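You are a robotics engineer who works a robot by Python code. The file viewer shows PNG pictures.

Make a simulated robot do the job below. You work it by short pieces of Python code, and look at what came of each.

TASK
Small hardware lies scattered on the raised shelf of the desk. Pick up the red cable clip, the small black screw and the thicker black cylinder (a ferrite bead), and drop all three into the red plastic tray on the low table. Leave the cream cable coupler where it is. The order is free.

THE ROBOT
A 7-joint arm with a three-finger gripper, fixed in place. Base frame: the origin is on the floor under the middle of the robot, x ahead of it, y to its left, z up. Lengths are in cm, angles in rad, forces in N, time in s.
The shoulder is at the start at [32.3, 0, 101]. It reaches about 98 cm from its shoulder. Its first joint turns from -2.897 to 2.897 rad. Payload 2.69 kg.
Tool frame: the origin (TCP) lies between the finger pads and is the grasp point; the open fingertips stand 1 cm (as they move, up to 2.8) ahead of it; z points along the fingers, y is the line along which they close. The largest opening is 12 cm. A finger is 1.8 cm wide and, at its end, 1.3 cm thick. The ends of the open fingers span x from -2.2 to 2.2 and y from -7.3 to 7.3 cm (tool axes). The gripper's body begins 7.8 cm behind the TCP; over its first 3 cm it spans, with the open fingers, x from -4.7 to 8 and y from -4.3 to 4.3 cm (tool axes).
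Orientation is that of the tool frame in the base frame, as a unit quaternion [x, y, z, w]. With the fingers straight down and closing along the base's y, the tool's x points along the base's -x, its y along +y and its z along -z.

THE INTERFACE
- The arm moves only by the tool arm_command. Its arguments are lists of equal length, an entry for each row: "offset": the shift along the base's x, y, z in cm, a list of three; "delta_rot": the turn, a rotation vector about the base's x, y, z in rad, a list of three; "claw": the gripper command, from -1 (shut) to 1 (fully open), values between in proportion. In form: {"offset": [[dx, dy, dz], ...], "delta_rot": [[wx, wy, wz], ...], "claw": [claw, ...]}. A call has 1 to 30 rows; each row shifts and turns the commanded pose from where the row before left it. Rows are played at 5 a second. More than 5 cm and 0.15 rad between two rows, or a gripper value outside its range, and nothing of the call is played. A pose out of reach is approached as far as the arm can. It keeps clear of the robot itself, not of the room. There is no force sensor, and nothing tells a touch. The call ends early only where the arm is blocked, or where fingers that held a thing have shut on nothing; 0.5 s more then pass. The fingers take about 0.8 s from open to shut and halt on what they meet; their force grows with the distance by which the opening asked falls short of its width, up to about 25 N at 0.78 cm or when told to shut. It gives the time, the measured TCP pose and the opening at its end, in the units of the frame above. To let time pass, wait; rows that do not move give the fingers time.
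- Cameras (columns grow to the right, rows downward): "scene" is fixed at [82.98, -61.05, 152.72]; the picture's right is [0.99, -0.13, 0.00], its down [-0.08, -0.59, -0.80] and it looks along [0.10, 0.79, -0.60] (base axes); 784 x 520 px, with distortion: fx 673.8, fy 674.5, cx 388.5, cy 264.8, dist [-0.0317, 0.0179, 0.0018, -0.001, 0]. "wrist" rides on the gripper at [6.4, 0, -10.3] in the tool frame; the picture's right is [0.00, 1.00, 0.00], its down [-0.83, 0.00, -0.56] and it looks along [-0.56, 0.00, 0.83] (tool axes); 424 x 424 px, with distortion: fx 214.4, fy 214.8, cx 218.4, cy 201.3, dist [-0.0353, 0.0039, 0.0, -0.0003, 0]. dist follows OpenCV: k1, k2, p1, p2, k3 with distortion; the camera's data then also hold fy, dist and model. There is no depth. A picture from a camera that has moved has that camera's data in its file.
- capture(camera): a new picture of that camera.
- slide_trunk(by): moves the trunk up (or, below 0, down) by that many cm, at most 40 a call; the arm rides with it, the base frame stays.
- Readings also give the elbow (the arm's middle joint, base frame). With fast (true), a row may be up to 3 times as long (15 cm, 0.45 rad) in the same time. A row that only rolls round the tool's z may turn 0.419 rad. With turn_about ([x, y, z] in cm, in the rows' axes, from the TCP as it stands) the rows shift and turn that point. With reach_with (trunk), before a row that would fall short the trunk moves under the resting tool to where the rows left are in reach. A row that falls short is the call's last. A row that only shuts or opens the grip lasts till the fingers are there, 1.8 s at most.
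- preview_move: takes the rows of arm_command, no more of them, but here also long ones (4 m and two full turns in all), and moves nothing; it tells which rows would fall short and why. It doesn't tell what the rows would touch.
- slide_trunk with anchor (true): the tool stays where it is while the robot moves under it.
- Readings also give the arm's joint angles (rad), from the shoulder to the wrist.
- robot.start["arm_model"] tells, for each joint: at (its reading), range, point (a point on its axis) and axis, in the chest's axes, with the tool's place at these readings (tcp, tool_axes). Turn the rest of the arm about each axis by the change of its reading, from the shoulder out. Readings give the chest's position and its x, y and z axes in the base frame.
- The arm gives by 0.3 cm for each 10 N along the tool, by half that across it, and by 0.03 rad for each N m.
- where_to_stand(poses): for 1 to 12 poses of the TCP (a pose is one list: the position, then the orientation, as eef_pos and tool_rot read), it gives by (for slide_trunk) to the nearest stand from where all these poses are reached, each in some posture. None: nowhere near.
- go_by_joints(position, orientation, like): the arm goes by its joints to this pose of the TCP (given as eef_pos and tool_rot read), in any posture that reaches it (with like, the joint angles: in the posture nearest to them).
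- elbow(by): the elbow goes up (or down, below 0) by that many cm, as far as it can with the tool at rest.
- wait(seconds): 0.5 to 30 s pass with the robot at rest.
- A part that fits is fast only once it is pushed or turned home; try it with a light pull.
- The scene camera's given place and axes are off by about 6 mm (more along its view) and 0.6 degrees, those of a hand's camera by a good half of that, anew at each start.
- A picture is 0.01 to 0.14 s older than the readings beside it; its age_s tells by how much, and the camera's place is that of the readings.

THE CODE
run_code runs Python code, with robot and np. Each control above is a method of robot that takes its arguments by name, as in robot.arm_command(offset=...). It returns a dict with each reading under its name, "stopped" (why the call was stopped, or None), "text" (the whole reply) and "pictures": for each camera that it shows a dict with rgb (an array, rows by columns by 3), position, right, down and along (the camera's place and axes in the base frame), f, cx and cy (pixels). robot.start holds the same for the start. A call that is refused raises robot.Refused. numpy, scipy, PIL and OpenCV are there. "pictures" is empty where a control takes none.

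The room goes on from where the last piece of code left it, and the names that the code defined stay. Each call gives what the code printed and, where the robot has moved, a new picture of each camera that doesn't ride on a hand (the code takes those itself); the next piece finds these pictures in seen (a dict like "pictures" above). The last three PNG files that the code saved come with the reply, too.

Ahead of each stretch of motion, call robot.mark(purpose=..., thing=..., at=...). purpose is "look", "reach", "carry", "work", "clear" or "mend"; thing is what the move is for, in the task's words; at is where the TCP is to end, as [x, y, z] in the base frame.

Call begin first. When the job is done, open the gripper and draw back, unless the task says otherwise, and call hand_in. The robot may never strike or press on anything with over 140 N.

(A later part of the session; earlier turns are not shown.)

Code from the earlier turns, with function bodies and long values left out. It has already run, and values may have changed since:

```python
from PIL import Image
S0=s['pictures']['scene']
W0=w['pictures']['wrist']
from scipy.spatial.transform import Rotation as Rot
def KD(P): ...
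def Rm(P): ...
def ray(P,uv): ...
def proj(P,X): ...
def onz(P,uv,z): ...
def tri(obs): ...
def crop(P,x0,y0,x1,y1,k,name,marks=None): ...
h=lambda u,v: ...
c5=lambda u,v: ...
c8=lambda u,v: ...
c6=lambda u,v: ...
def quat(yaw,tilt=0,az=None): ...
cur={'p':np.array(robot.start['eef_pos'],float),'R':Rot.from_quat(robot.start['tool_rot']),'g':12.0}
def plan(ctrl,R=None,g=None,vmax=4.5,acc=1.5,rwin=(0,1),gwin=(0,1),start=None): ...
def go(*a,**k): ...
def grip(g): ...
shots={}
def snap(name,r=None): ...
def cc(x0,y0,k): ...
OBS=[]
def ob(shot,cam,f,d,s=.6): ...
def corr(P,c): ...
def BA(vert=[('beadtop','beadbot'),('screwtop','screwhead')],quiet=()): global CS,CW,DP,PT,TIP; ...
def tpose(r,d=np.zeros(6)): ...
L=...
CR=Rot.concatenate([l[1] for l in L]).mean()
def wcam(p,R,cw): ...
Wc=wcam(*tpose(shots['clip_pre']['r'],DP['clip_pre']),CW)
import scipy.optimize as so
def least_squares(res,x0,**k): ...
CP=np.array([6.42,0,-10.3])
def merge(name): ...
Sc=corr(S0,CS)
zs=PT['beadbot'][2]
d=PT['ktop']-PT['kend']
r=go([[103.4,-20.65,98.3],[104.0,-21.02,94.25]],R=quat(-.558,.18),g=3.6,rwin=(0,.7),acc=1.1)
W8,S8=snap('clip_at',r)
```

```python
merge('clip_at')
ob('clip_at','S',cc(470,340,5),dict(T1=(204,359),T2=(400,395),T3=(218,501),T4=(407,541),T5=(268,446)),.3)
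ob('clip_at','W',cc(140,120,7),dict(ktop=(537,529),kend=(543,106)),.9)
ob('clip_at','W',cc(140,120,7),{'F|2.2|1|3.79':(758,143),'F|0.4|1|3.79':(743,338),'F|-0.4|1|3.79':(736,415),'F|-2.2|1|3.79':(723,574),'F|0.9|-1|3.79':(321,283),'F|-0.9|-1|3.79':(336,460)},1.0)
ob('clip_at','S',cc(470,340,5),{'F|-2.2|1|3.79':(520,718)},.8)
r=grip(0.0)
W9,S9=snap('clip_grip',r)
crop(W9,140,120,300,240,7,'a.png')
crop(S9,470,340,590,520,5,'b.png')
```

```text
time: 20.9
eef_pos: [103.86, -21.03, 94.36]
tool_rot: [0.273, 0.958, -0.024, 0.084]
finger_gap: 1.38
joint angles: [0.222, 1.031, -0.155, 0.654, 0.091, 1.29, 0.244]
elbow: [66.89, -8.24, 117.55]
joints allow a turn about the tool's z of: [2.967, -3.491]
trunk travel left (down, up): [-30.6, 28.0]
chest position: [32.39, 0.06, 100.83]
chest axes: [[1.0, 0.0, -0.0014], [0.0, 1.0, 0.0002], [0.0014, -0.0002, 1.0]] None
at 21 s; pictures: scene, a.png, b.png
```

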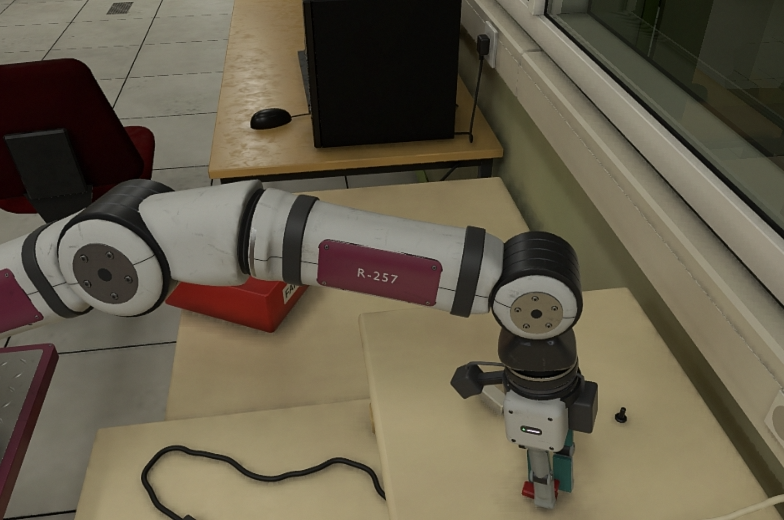

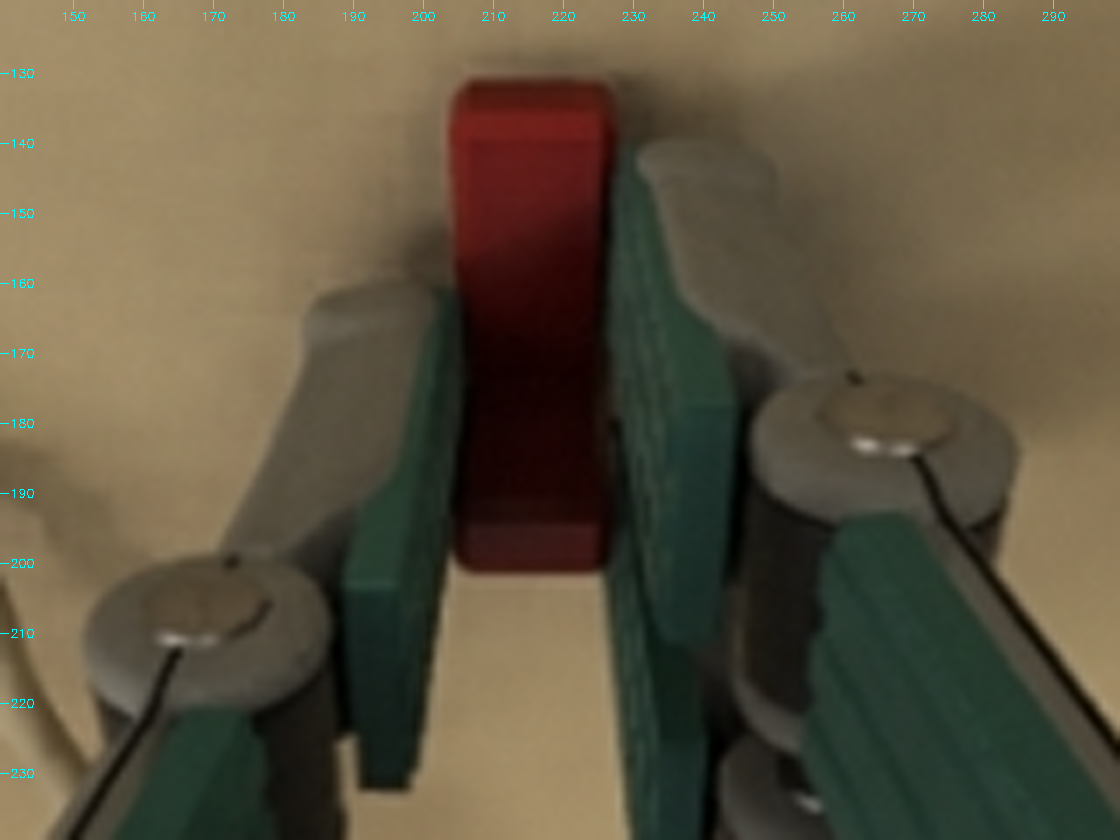

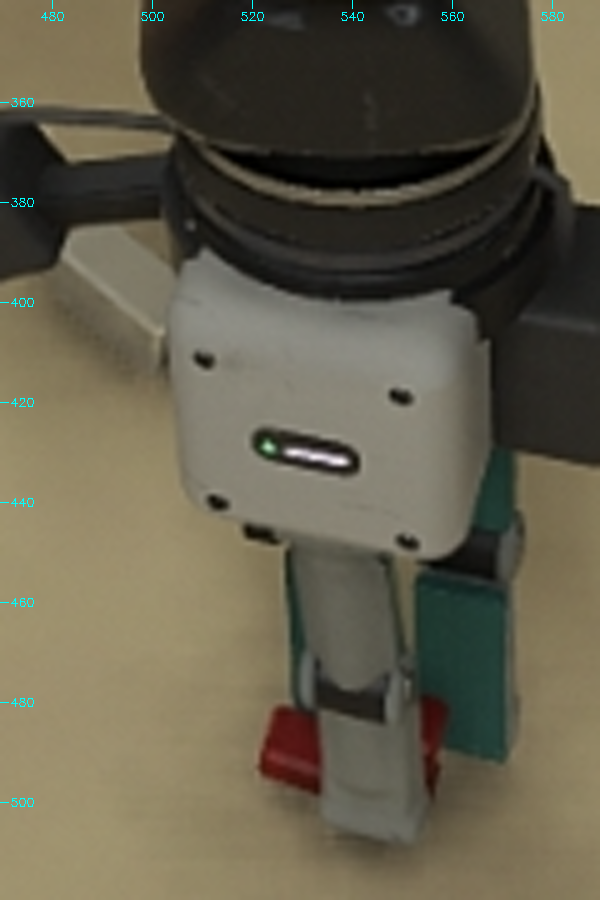

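```python
robot.mark(purpose='carry',thing='red cable clip',at=[73.3,47.3,72.6])
r=go([[102.6,-20.2,102],[86,14,102.5],[73.3,47.3,94],[73.3,47.3,72.6]],R=quat(-.3,.18),rwin=(.1,.85))
W10,S10=snap('clip_tray',r)
crop(W10,0,0,424,424,2,'a.png')
```

```text
time: 26.9
eef_pos: [73.36, 47.26, 72.75]
tool_rot: [0.149, 0.985, -0.013, 0.088]
finger_gap: 1.38
joint angles: [-0.949, 0.983, -0.047, 1.429, -0.206, 0.675, 1.382]
elbow: [52.55, 28.38, 119.73]
joints allow a turn about the tool's z of: [2.443, -4.887]
trunk travel left (down, up): [-30.6, 28.0]
chest position: [32.41, 0.17, 100.88]
chest axes: [[1.0, 0.0, -0.0011], [0.0, 1.0, -0.0012], [0.0011, 0.0012, 1.0]]
stopped None aim [73.3 47.3 72.6] rot err [ 1.14  1.62 -0.21] mrad
at 27 s; pictures: scene, a.png
```

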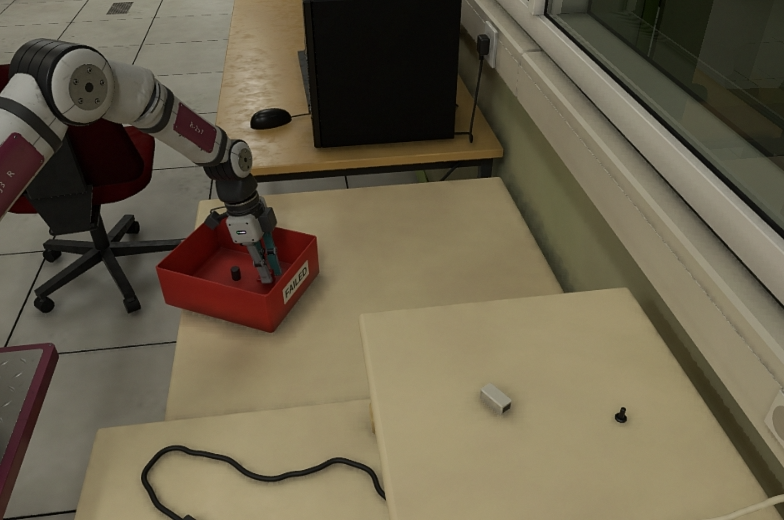

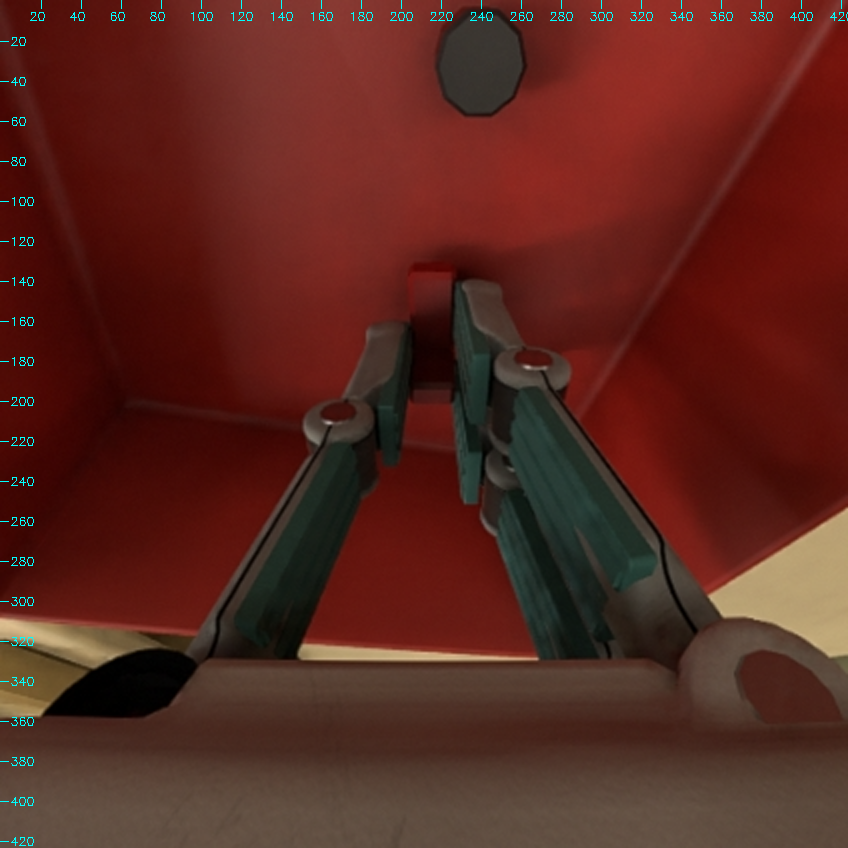

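```python
robot.mark(purpose='clear',thing='red cable clip',at=[73.3,47.3,72.6])
r=grip(3.4)
W11,S11=snap('clip_rel',r)
crop(W11,100,60,340,280,3,'a.png')
BA(quiet='tTc')
ps=PT['screwtop']; az=np.arctan2(ps[1],ps[0]-32.4); print(az)
for x in range(106,117):
    print(x,robot.where_to_stand(poses=[[x,-12.4,94.6]+list(quat(az,.5).as_quat())])['text'],end='; ')
print()
def screw_tcp(t,zs=90.95,cl=.15,xa=.62,ha=1.25,ps=ps):
    z=zs+cl+2.7*np.cos(t)+2.2*np.sin(t)
    zt=(z-(zs+ha)-xa*np.sin(t))/np.cos(t); al=zt*np.sin(t)-xa*np.cos(t)
    return np.array([ps[0]-al*np.cos(az),ps[1]-al*np.sin(az),z])
for t in [.46,.48,.5,.52,.55,.58]:
    g=screw_tcp(t); R=quat(az,t); pre=g-3.5*R.apply([0,0,1])
    rr=robot.preview_move(offset=[[0,0,25],list(pre-cur['p']-[0,0,25]),list(g-pre)],delta_rot=[[0,0,0],list((R*cur['R'].inv()).as_rotvec()),[0,0,0]],claw=[-.4]*3)
    print(t,g,rr['text'][:110])
crop(S11,600,395,640,435,16,'b.png')
```

```text
time: 27.5
eef_pos: [73.32, 47.24, 72.73]
tool_rot: [0.149, 0.985, -0.013, 0.088]
finger_gap: 3.44
joint angles: [-0.949, 0.983, -0.047, 1.428, -0.206, 0.677, 1.382]
elbow: [52.55, 28.38, 119.73]
joints allow a turn about the tool's z of: [2.443, -4.887]
trunk travel left (down, up): [-30.6, 28.0]
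chest position: [32.42, 0.17, 100.88]
chest axes: [[1.0, 0.0, -0.0011], [0.0, 1.0, -0.0012], [0.0011, 0.0012, 1.0]] None
rms 0.39888043072234036 CS [-0.31 -0.23  1.72] [  3.14  -3.5  -12.12] CW [ 0.09 -0.16  0.58] [ 3.71 -3.17  1.02] {3.79: 2.71, 4.2: 2.68, 5.0: 2.64, 12.0: 0.95} [0.01 0.  ]
beadbot [91.36 -3.41 90.98] [0.06 0.05 0.14]
beadtop [91.36 -3.39 93.33] [0.06 0.05 0.14]
kend [102.18 -19.85  91.55] [0.08 0.07 0.15]
ktop [104.65 -21.4   93.43] [0.08 0.07 0.14]
screwhead [116.11 -12.5   91.06] [0.1  0.09 0.16]
screwtop [116.11 -12.5   92.54] [0.1  0.09 0.16]
bead_at [-0.05  0.12 -0.01] [-0.05  0.22  0.41]
bead_pre [-0.05 -0.05  0.02] [-0.4  -0.83  0.39]
bead_tray [-0.02 -0.01  0.01] [-0.16 -0.39 -0.26]
clip_at [ 0.04 -0.04  0.02] [ 0.05 -0.32  0.08]
clip_pre [ 0.07 -0.06 -0.03] [ 0.22 -0.1   0.27]
start [0.03 0.01 0.  ] [ 1.23 -0.19  0.06]
[]
-0.14820110507955256
106 by: 0.0; 107 by: 0.0; 108 by: 0.0; 109 by: 0.0; 110 by: 0.0; 111 by: 0.0; 112 by: -10.0; 113 by: None; 114 by: None; 115 by: None; 116 by: None; 
0.46 [115.67 -12.43  94.5 ] would fall short: row 3 (row 3: the arm is stretched; short by 2.4 cm and 0.0 rad; the last pose is in reach w
0.48 [115.61 -12.42  94.51] would fall short: row 3 (row 3: the arm is stretched; short by 0.9 cm and 0.0 rad; the last pose is in reach w
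0.5 [115.55 -12.41  94.52] every row is in reach
0.52 [115.49 -12.41  94.54] every row is in reach
0.55 [115.4  -12.39  94.55] every row is in reach
0.58 [115.31 -12.38  94.56] every row is in reach
at 28 s; pictures: scene, a.png, b.png
```

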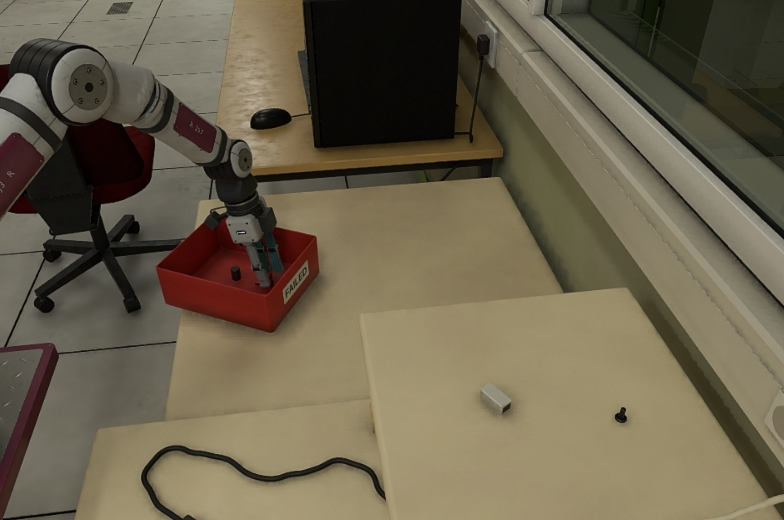

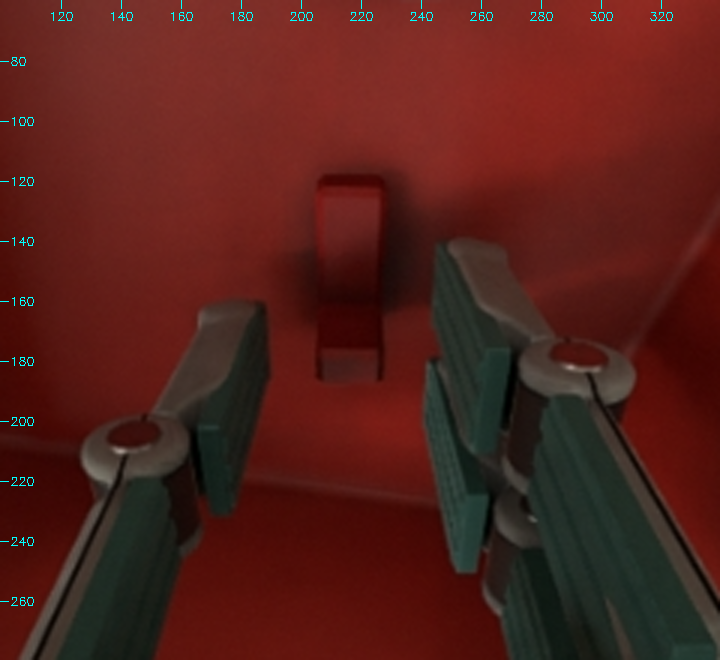

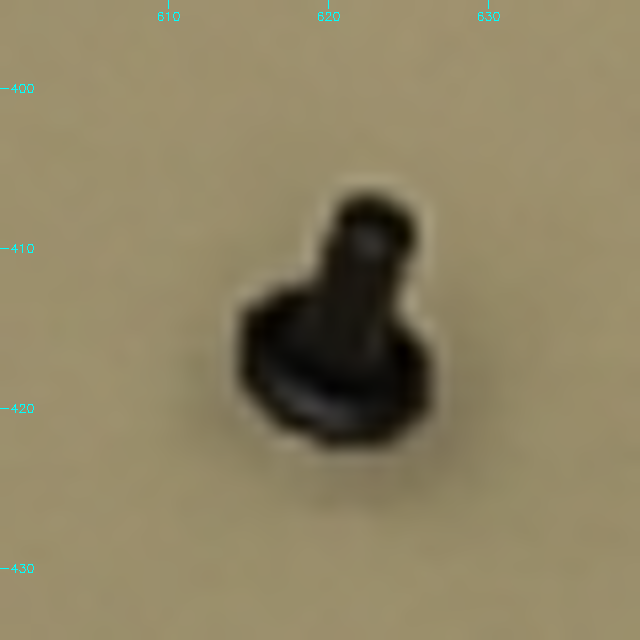

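```python
ts=.53; g=screw_tcp(ts); Rs=quat(az,ts); zt=Rs.apply([0,0,1]); pre=g-3.5*zt
robot.mark(purpose='reach',thing='small black screw',at=g.tolist())
r=go([[73.3,47.3,93],[89,21,106],g-10*zt,pre],R=Rs,rwin=(.15,.85))
W12,S12=snap('screw_pre',r)
crop(W12,150,100,290,220,8,'a.png')
crop(S12,510,260,670,440,6,'b.png')
```

```text
time: 33.3
eef_pos: [113.66, -12.12, 97.78]
tool_rot: [0.073, 0.963, -0.019, 0.259]
finger_gap: 3.44
joint angles: [0.148, 1.009, 0.002, 0.681, -0.002, 0.923, 0.003]
elbow: [67.02, -5.09, 118.63]
joints allow a turn about the tool's z of: [3.142, -3.142]
trunk travel left (down, up): [-30.6, 28.0]
chest position: [32.47, 0.07, 100.73]
chest axes: [[1.0, 0.0, -0.0014], [0.0, 1.0, 0.0], [0.0014, 0.0, 1.0]]
stopped None aim [113.71 -12.14  97.56] rot err [ 1.9   4.39 -2.79] mrad
at 33 s; pictures: scene, a.png, b.png
```

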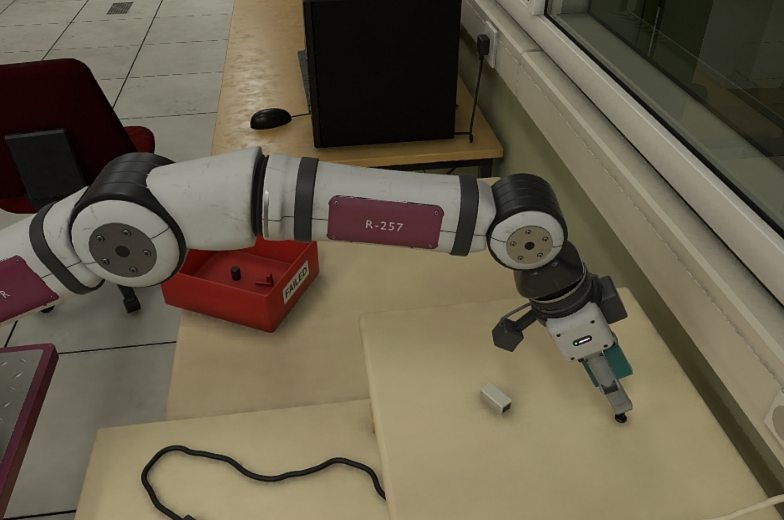

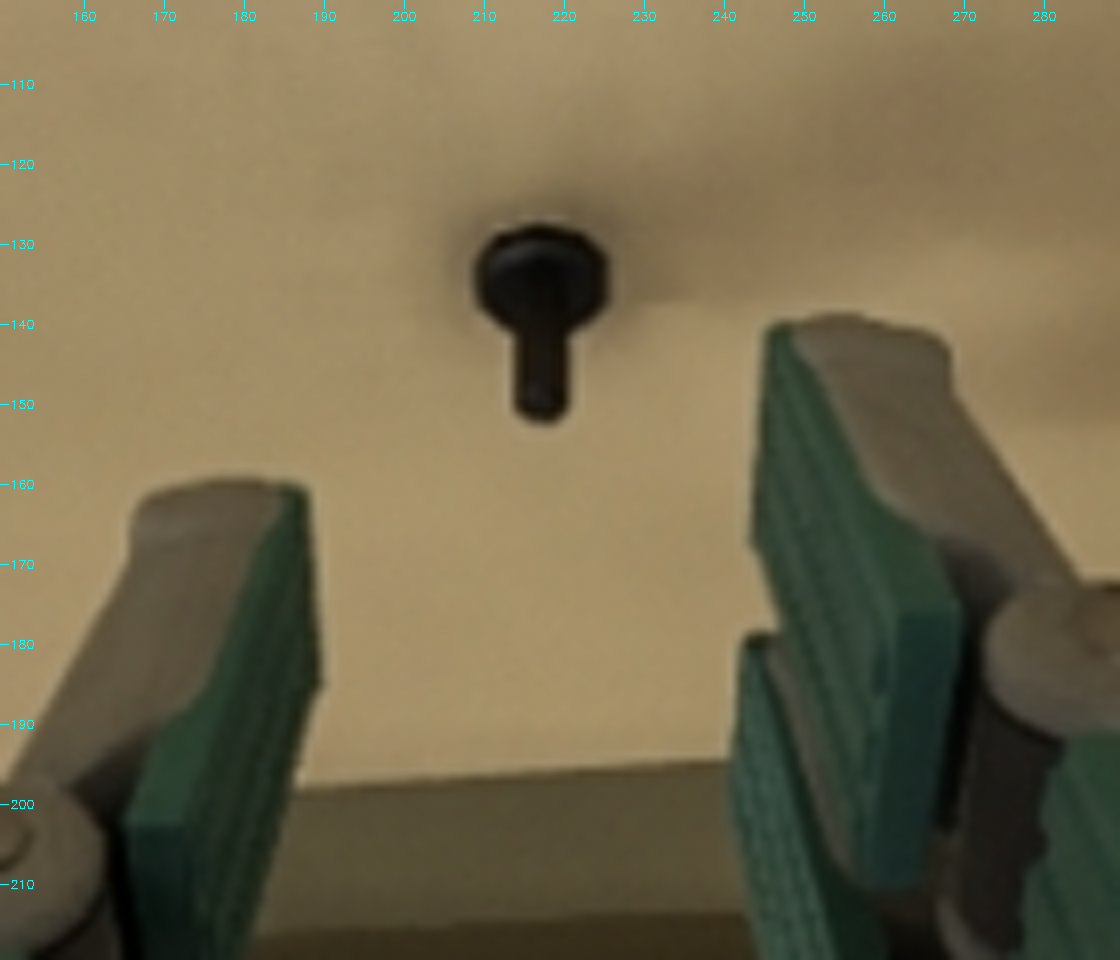

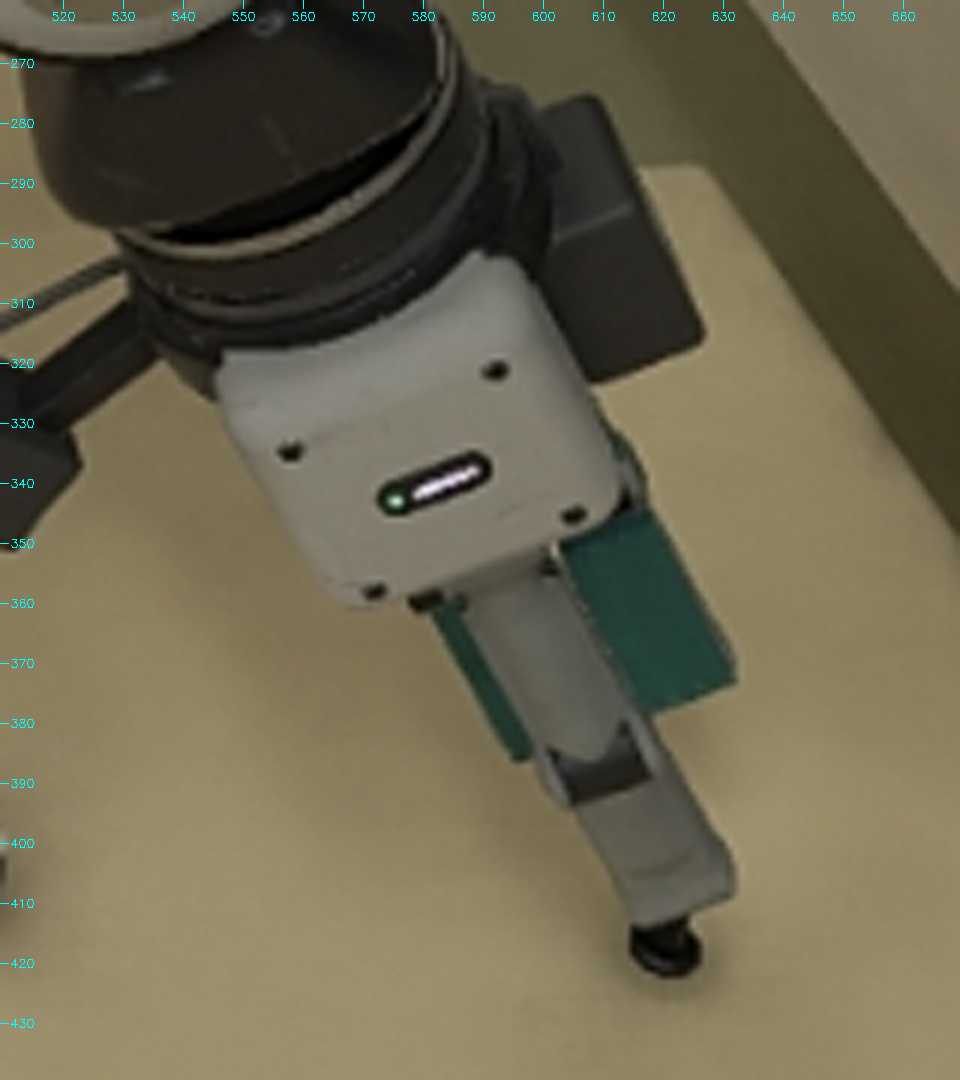

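```python
merge('screw_pre')
ob('screw_pre','S',cc(510,260,6),dict(T1=(290,452),T2=(496,371),T3=(374,592),T4=(574,515),T5=(396,500)),.3)
ob('screw_pre','S',cc(510,260,6),{'F|2.2|1|3.44':(514,764),'F|-2.2|1|3.44':(738,682)},.6)
ob('screw_pre','W',cc(150,100,8),dict(screwtop=(542,405),screwhead=(541,279)),.4)
ob('screw_pre','W',cc(150,100,8),{'F|2.2|1|3.44':(766,324),'F|0.4|1|3.44':(749,545),'F|-0.4|1|3.44':(742,635),'F|-2.2|1|3.44':(729,812),'F|0.9|-1|3.44':(307,484),'F|-0.9|-1|3.44':(323,686)},1.0)
ob('screw_pre','S',cc(600,395,16),dict(screwtop=(374,228),screwhead=(335,365)),.4)
BA(quiet='tck')
p,R=tpose(shots['screw_pre']['r'],DP['screw_pre'])
print(p,R.apply([0,0,1]),zt)
for n in ['screwtop','screwhead']: print(n,R.inv().apply(PT[n]-p))
Wc=wcam(p,R,CW); dep=(PT['screwhead']-Wc['position'])@Wc['along']; print('head dia',134/8*dep/214.4,'shaft',56/8*((PT['screwtop']-Wc['position'])@Wc['along'])/214.4)
```

```text
rms 0.3938725382704506 CS [-0.32 -0.27  1.68] [  3.19  -3.64 -11.69] CW [ 0.08 -0.14  0.55] [ 3.73 -3.62  1.23] {3.44: 2.66, 3.79: 2.68, 4.2: 2.66, 5.0: 2.61, 12.0: 0.93} [0.01 0.  ]
T1 [  1.72  -4.19 -12.85] [0.04 0.09 0.11]
T2 [ -1.68  -4.19 -12.84] [0.04 0.09 0.11]
T3 [ 1.73 -4.2  -9.25] [0.04 0.09 0.11]
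T4 [-1.68 -4.2  -9.25] [0.03 0.09 0.11]
T5 [  0.66  -4.28 -11.07] [0.04 0.09 0.11]
beadbot [91.37 -3.39 91.  ] [0.05 0.05 0.14]
beadtop [91.36 -3.37 93.36] [0.05 0.05 0.13]
screwhead [116.15 -12.47  91.05] [0.08 0.06 0.13]
screwtop [116.15 -12.47  92.57] [0.08 0.06 0.12]
bead_at [-0.05  0.14 -0.01] [-0.15  0.44  0.52]
bead_pre [-0.05 -0.04  0.02] [-0.44 -0.66  0.64]
bead_tray [-0.02 -0.    0.01] [-0.11 -0.26 -0.2 ]
clip_at [ 0.07 -0.04  0.03] [ 0.06 -0.06  0.11]
clip_pre [ 0.08 -0.05 -0.03] [0.25 0.06 0.31]
screw_pre [-0.05 -0.04 -0.02] [ 0.25 -0.89  0.13]
start [0.02 0.01 0.01] [ 1.25 -0.19  0.11]
[]
[113.61 -12.16  97.75] [ 0.5  -0.07 -0.86] [ 0.5  -0.07 -0.86]
screwtop [0.4  0.07 5.76]
screwhead [1.16 0.07 7.08]
head dia 1.311880597006662 shaft 0.5265744673699853
at 33 s; pictures: none, as the robot has not moved
```

```python
goal=np.array([115.61,-12.39,94.49])
robot.mark(purpose='reach',thing='small black screw',at=goal.tolist())
r=go([cur['p']+goal-p],g=2.3,acc=.7)
W13,S13=snap('screw_at',r)
crop(W13,170,120,270,210,10,'a.png')
crop(S13,540,320,670,450,7,'b.png')
```

```text
time: 34.8
eef_pos: [115.54, -12.2, 94.35]
tool_rot: [0.073, 0.962, -0.02, 0.262]
finger_gap: 2.3
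joint angles: [0.147, 1.127, 0.002, 0.536, -0.002, 0.944, 0.005]
elbow: [69.02, -5.44, 114.26]
joints allow a turn about the tool's z of: [3.142, -3.142]
trunk travel left (down, up): [-30.6, 28.0]
chest position: [32.47, 0.07, 100.72]
chest axes: [[1.0, 0.0, -0.0015], [0.0, 1.0, 0.0], [0.0015, 0.0, 1.0]]
stopped None aim [115.71 -12.37  94.3 ] rot err [-0.5  -1.76 -3.34] mrad
at 35 s; pictures: scene, a.png, b.png
```

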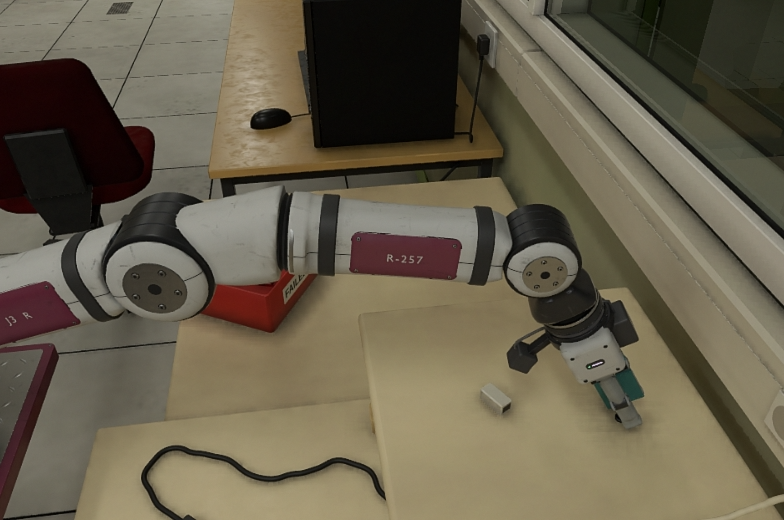

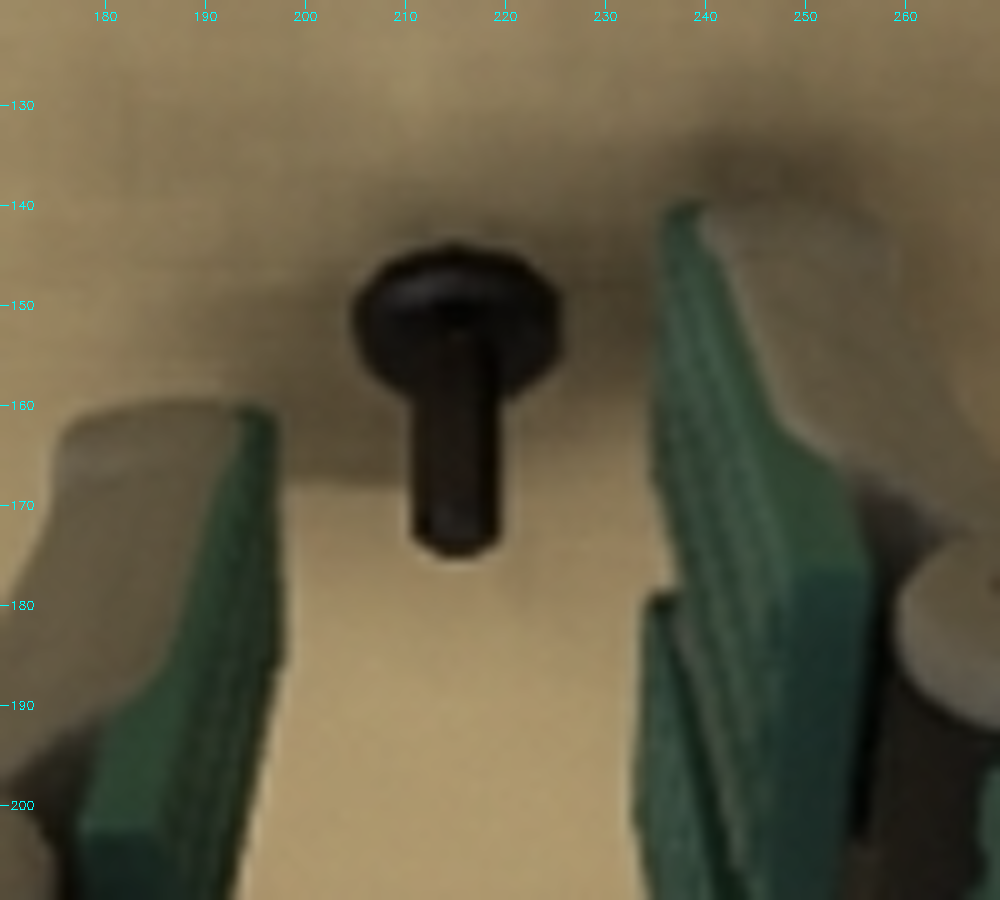

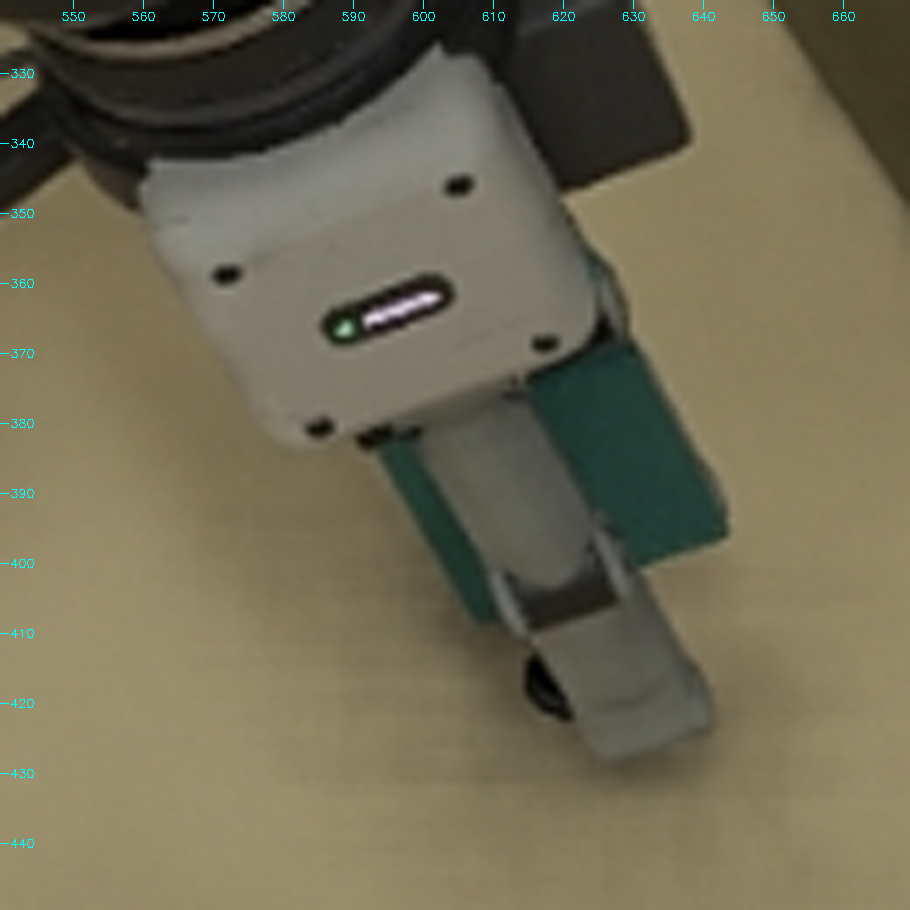

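```python
merge('screw_at')
ob('screw_at','S',cc(540,320,7),dict(T1=(227,274),T2=(459,186),T3=(320,429),T4=(545,344),T5=(346,328)),.3)
ob('screw_at','S',cc(540,320,7),{'F|2.2|1|2.3':(478,626),'F|-2.2|1|2.3':(731,536)},.6)
ob('screw_at','W',cc(170,120,10),dict(screwtop=(457,536),screwhead=(457,323)),.4)
ob('screw_at','W',cc(170,120,10),{'F|2.2|1|2.3':(662,203),'F|0.4|1|2.3':(650,480),'F|-0.4|1|2.3':(643,595),'F|-2.2|1|2.3':(631,815),'F|0.9|-1|2.3':(276,406),'F|-0.9|-1|2.3':(288,655)},1.0)
BA(quiet='tckTb')
p,R=tpose(shots['screw_at']['r'],DP['screw_at'])
print(p)
for n in ['screwtop','screwhead']: print(n,R.inv().apply(PT[n]-p))
```

```text
rms 0.3900791697102652 CS [-0.32 -0.26  1.69] [  3.18  -3.69 -11.73] CW [ 0.07 -0.15  0.56] [ 3.6  -4.1   1.17] {2.3: 2.67, 3.44: 2.69, 3.79: 2.7, 4.2: 2.67, 5.0: 2.63, 12.0: 0.94} [0.01 0.01]
screwhead [116.15 -12.45  91.  ] [0.07 0.05 0.11]
screwtop [116.15 -12.45  92.56] [0.07 0.05 0.11]
bead_at [-0.05  0.14 -0.02] [-0.22  0.38  0.49]
bead_pre [-0.05 -0.03  0.02] [-0.47 -0.74  0.7 ]
bead_tray [-0.02 -0.    0.01] [-0.12 -0.25 -0.18]
clip_at [ 0.06 -0.03  0.03] [-0.06 -0.11  0.03]
clip_pre [ 0.08 -0.05 -0.03] [0.09 0.11 0.26]
screw_at [ 0.03 -0.03  0.01] [0.33 0.46 0.5 ]
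screw_pre [-0.05 -0.02 -0.03] [ 0.41 -1.07  0.1 ]
start [0.02 0.01 0.01] [ 1.12 -0.21  0.05]
[]
[115.55 -12.31  94.42]
screwtop [ 0.41 -0.05  1.92]
screwhead [ 1.2  -0.05  3.27]
at 35 s; pictures: none, as the robot has not moved
```

```python
r=grip(0.0)
W14,S14=snap('screw_grip',r)
crop(W14,170,120,270,210,10,'a.png')
```

```text
time: 35.3
eef_pos: [115.58, -12.41, 94.49]
tool_rot: [0.073, 0.962, -0.02, 0.262]
finger_gap: 0.58
joint angles: [0.147, 1.129, 0.002, 0.529, -0.002, 0.951, 0.005]
elbow: [68.87, -5.19, 114.39]
joints allow a turn about the tool's z of: [3.142, -3.142]
trunk travel left (down, up): [-30.6, 28.0]
chest position: [32.47, 0.07, 100.73]
chest axes: [[1.0, 0.0, -0.0014], [0.0, 1.0, 0.0], [0.0014, 0.0, 1.0]] None
at 35 s; pictures: scene, a.png
```

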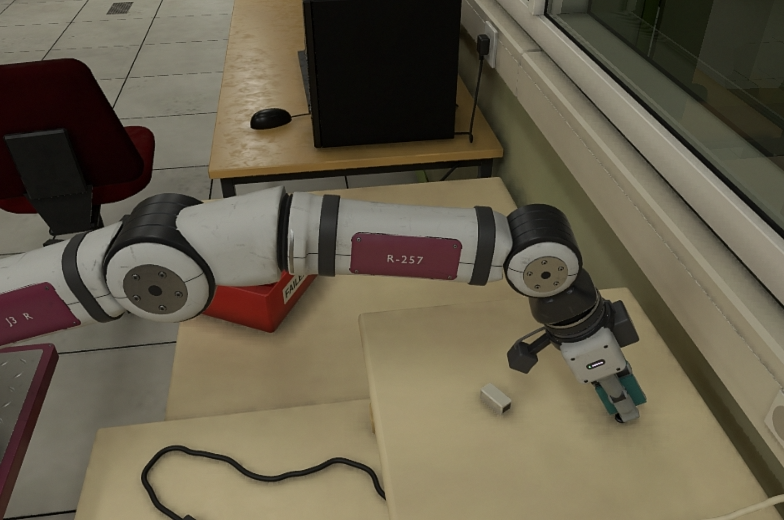

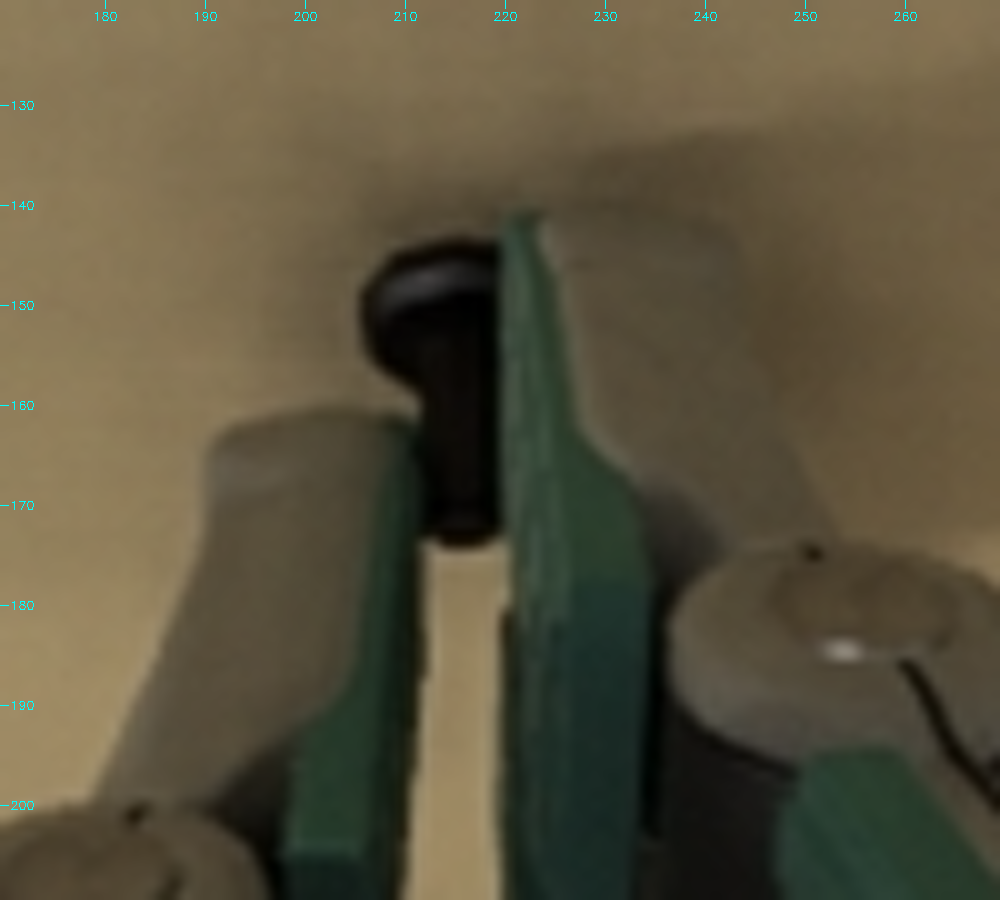

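```python
robot.mark(purpose='carry',thing='small black screw',at=[66.3,44.8,72.8])
r=go([cur['p']+[-4,.6,8],[88,16,104],[66.3,44.8,94],[66.3,44.8,72.8]],R=quat(-.15,.1),rwin=(.12,.82),acc=1.2,vmax=4.6)
W15,S15=snap('screw_tray',r)
crop(W15,0,0,424,424,2.5,'a.png')
```

```text
time: 41.3
eef_pos: [66.05, 44.77, 72.92]
tool_rot: [0.072, 0.996, -0.004, 0.05]
finger_gap: 0.58
joint angles: [-0.942, 0.866, 0.026, 1.688, -0.211, 0.555, 1.285]
elbow: [51.3, 25.95, 123.49]
joints allow a turn about the tool's z of: [2.618, -4.887]
trunk travel left (down, up): [-30.6, 28.0]
chest position: [32.54, -0.0, 100.74]
chest axes: [[1.0, 0.0, -0.0011], [0.0, 1.0, -0.0012], [0.0011, 0.0012, 1.0]]
stopped None aim [66.3 44.8 72.8] rot err [-0.81 -0.26  5.63] mrad
at 41 s; pictures: scene, a.png
```

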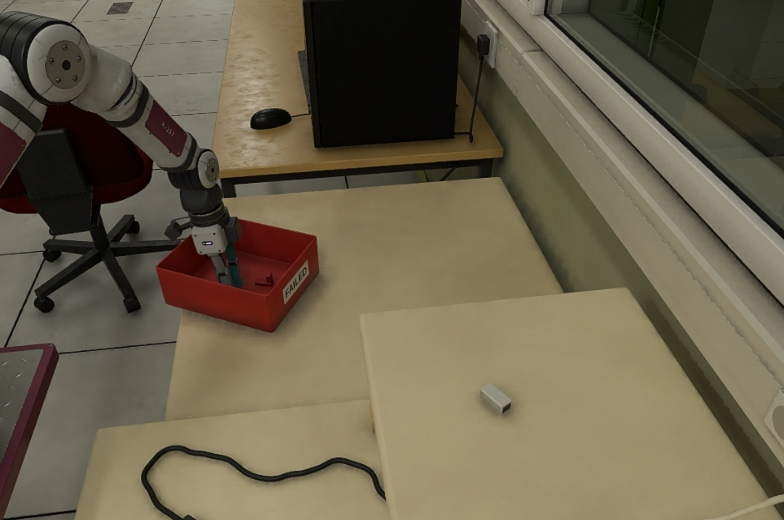

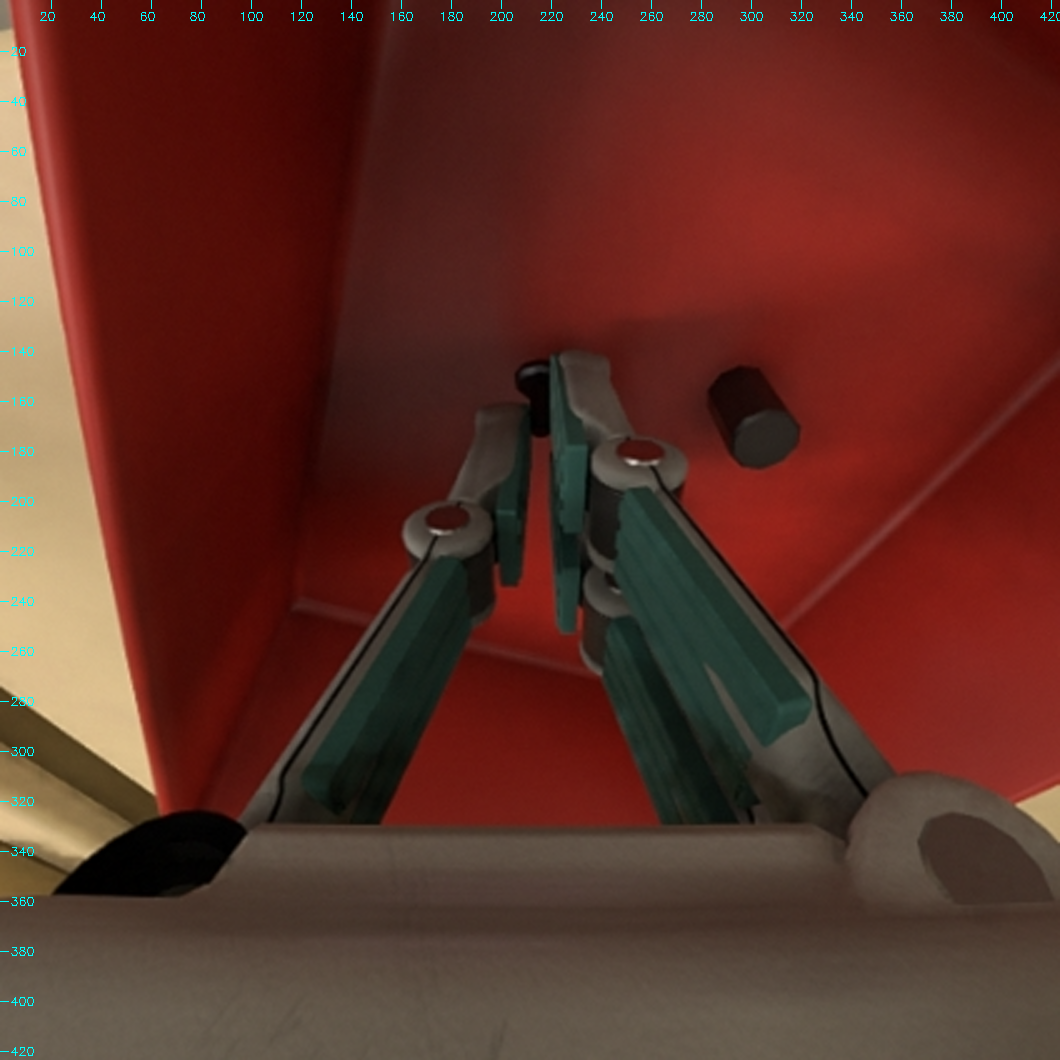

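```python
robot.mark(purpose='clear',thing='small black screw',at=[66.3,44.8,95])
r=grip(3.0)
W16,S16=snap('screw_rel',r)
r=go([[66.3,44.8,95]],g=12,gwin=(.45,1))
W17,S17=snap('end',r)
crop(W16,100,60,340,280,3,'a.png')
crop(W17,110,10,360,260,4,'b.png')
Image.fromarray(np.vstack([S0['rgb'][190:500,130:680],S17['rgb'][190:500,130:680]])).resize((1100,1240),Image.BICUBIC).save('c.png')
```

```text
time: 41.9
eef_pos: [66.02, 44.76, 72.91]
tool_rot: [0.072, 0.996, -0.005, 0.05]
finger_gap: 3.02
joint angles: [-0.942, 0.866, 0.028, 1.688, -0.211, 0.555, 1.285]
elbow: [51.3, 25.95, 123.49]
joints allow a turn about the tool's z of: [2.618, -4.887]
trunk travel left (down, up): [-30.6, 28.0]
chest position: [32.54, -0.0, 100.74]
chest axes: [[1.0, 0.0, -0.0011], [0.0, 1.0, -0.0012], [0.0011, 0.0012, 1.0]] None
time: 44.0
eef_pos: [66.3, 44.68, 95.28]
tool_rot: [0.075, 0.996, -0.003, 0.05]
finger_gap: 11.98
joint angles: [-0.913, 0.522, 0.066, 1.574, -0.148, 1.005, 1.197]
elbow: [46.1, 18.13, 132.69]
joints allow a turn about the tool's z of: [1.745, -4.887]
trunk travel left (down, up): [-30.6, 28.0]
chest position: [32.54, -0.02, 100.74]
chest axes: [[1.0, 0.0, -0.0011], [0.0, 1.0, -0.001], [0.0011, 0.001, 1.0]]
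stopped None aim [66.3 44.8 95. ] rot err [ 1.48 -0.43 -0.24] mrad
at 44 s; pictures: scene, a.png, b.png, c.png
```

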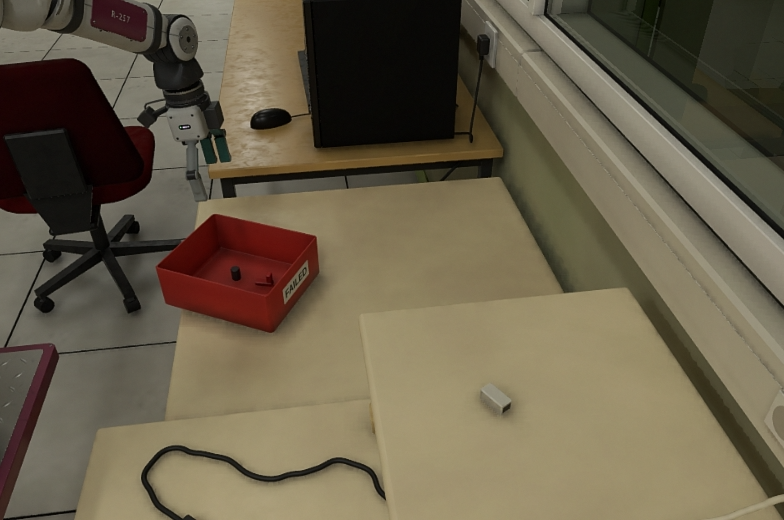

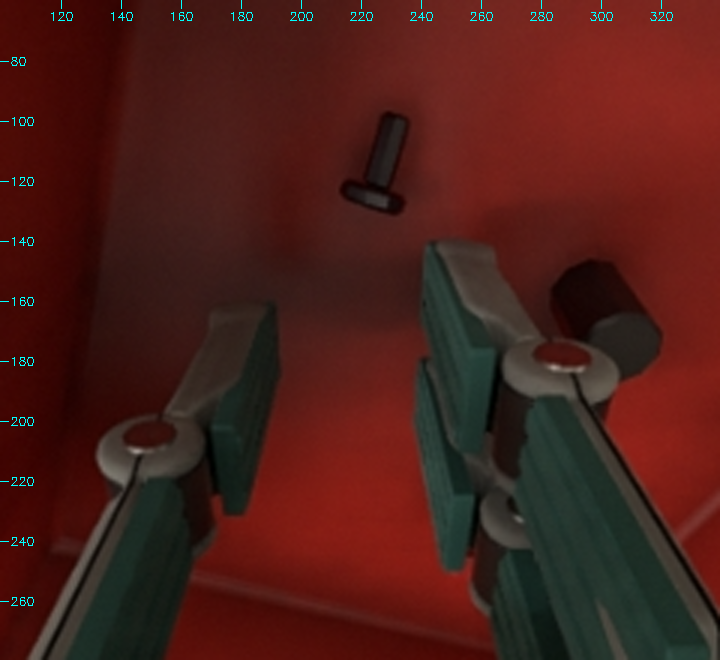

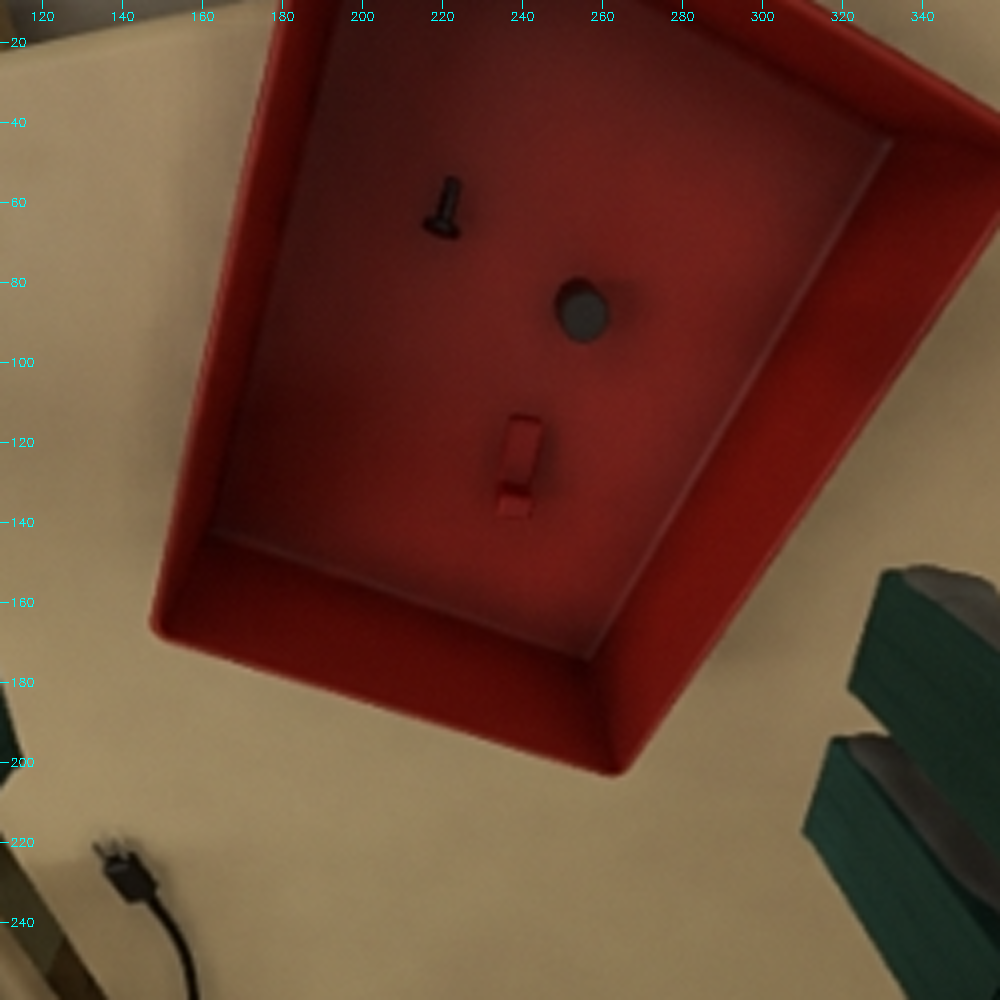

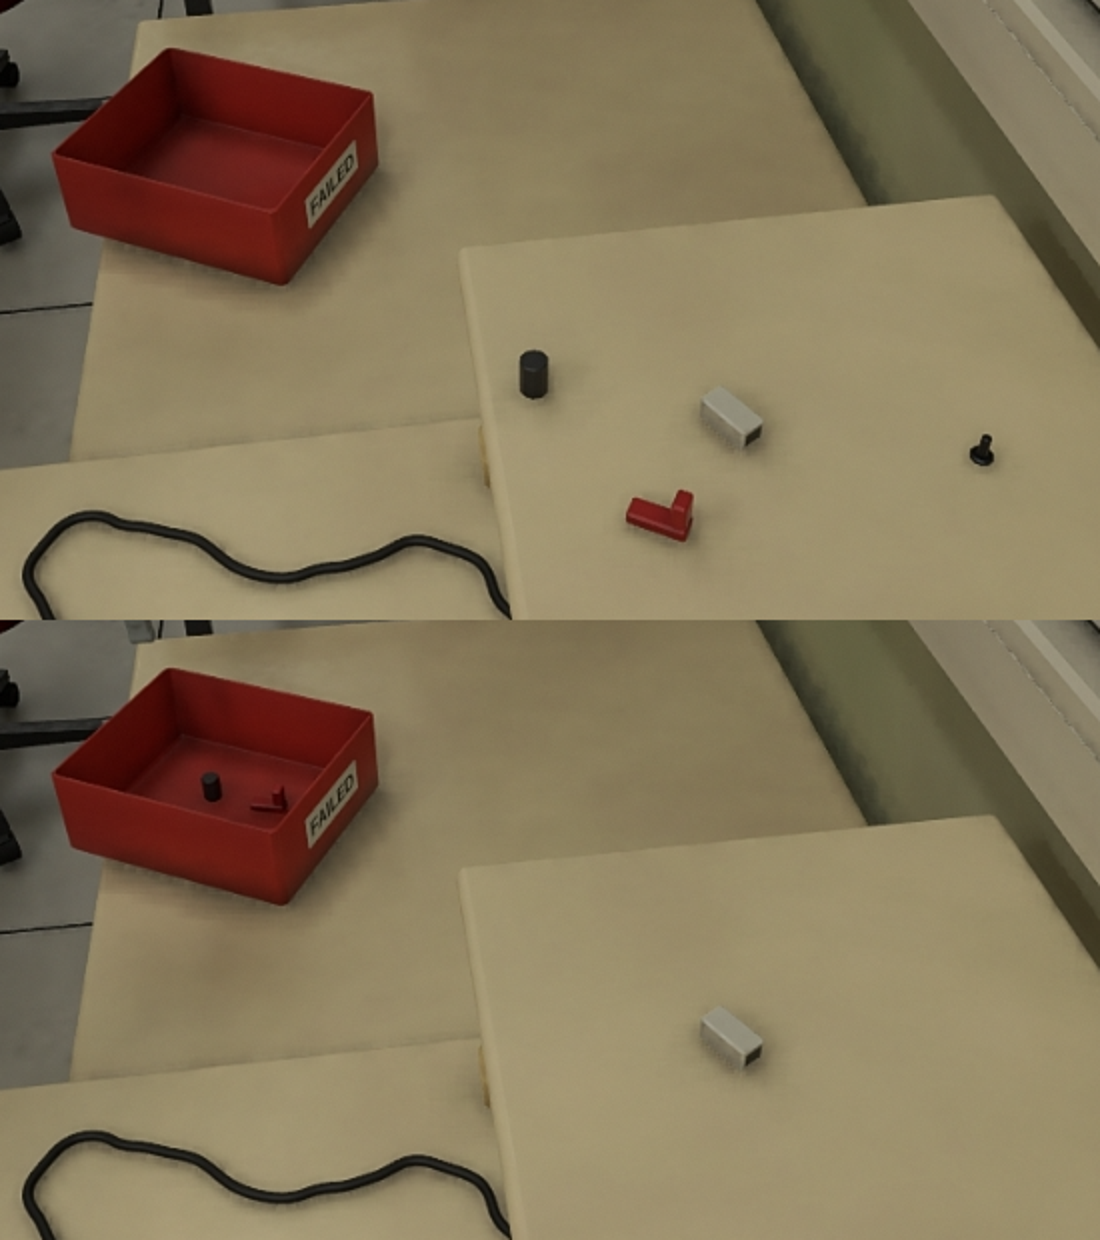

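Request:
hand_in()

```text
Handed in.
```

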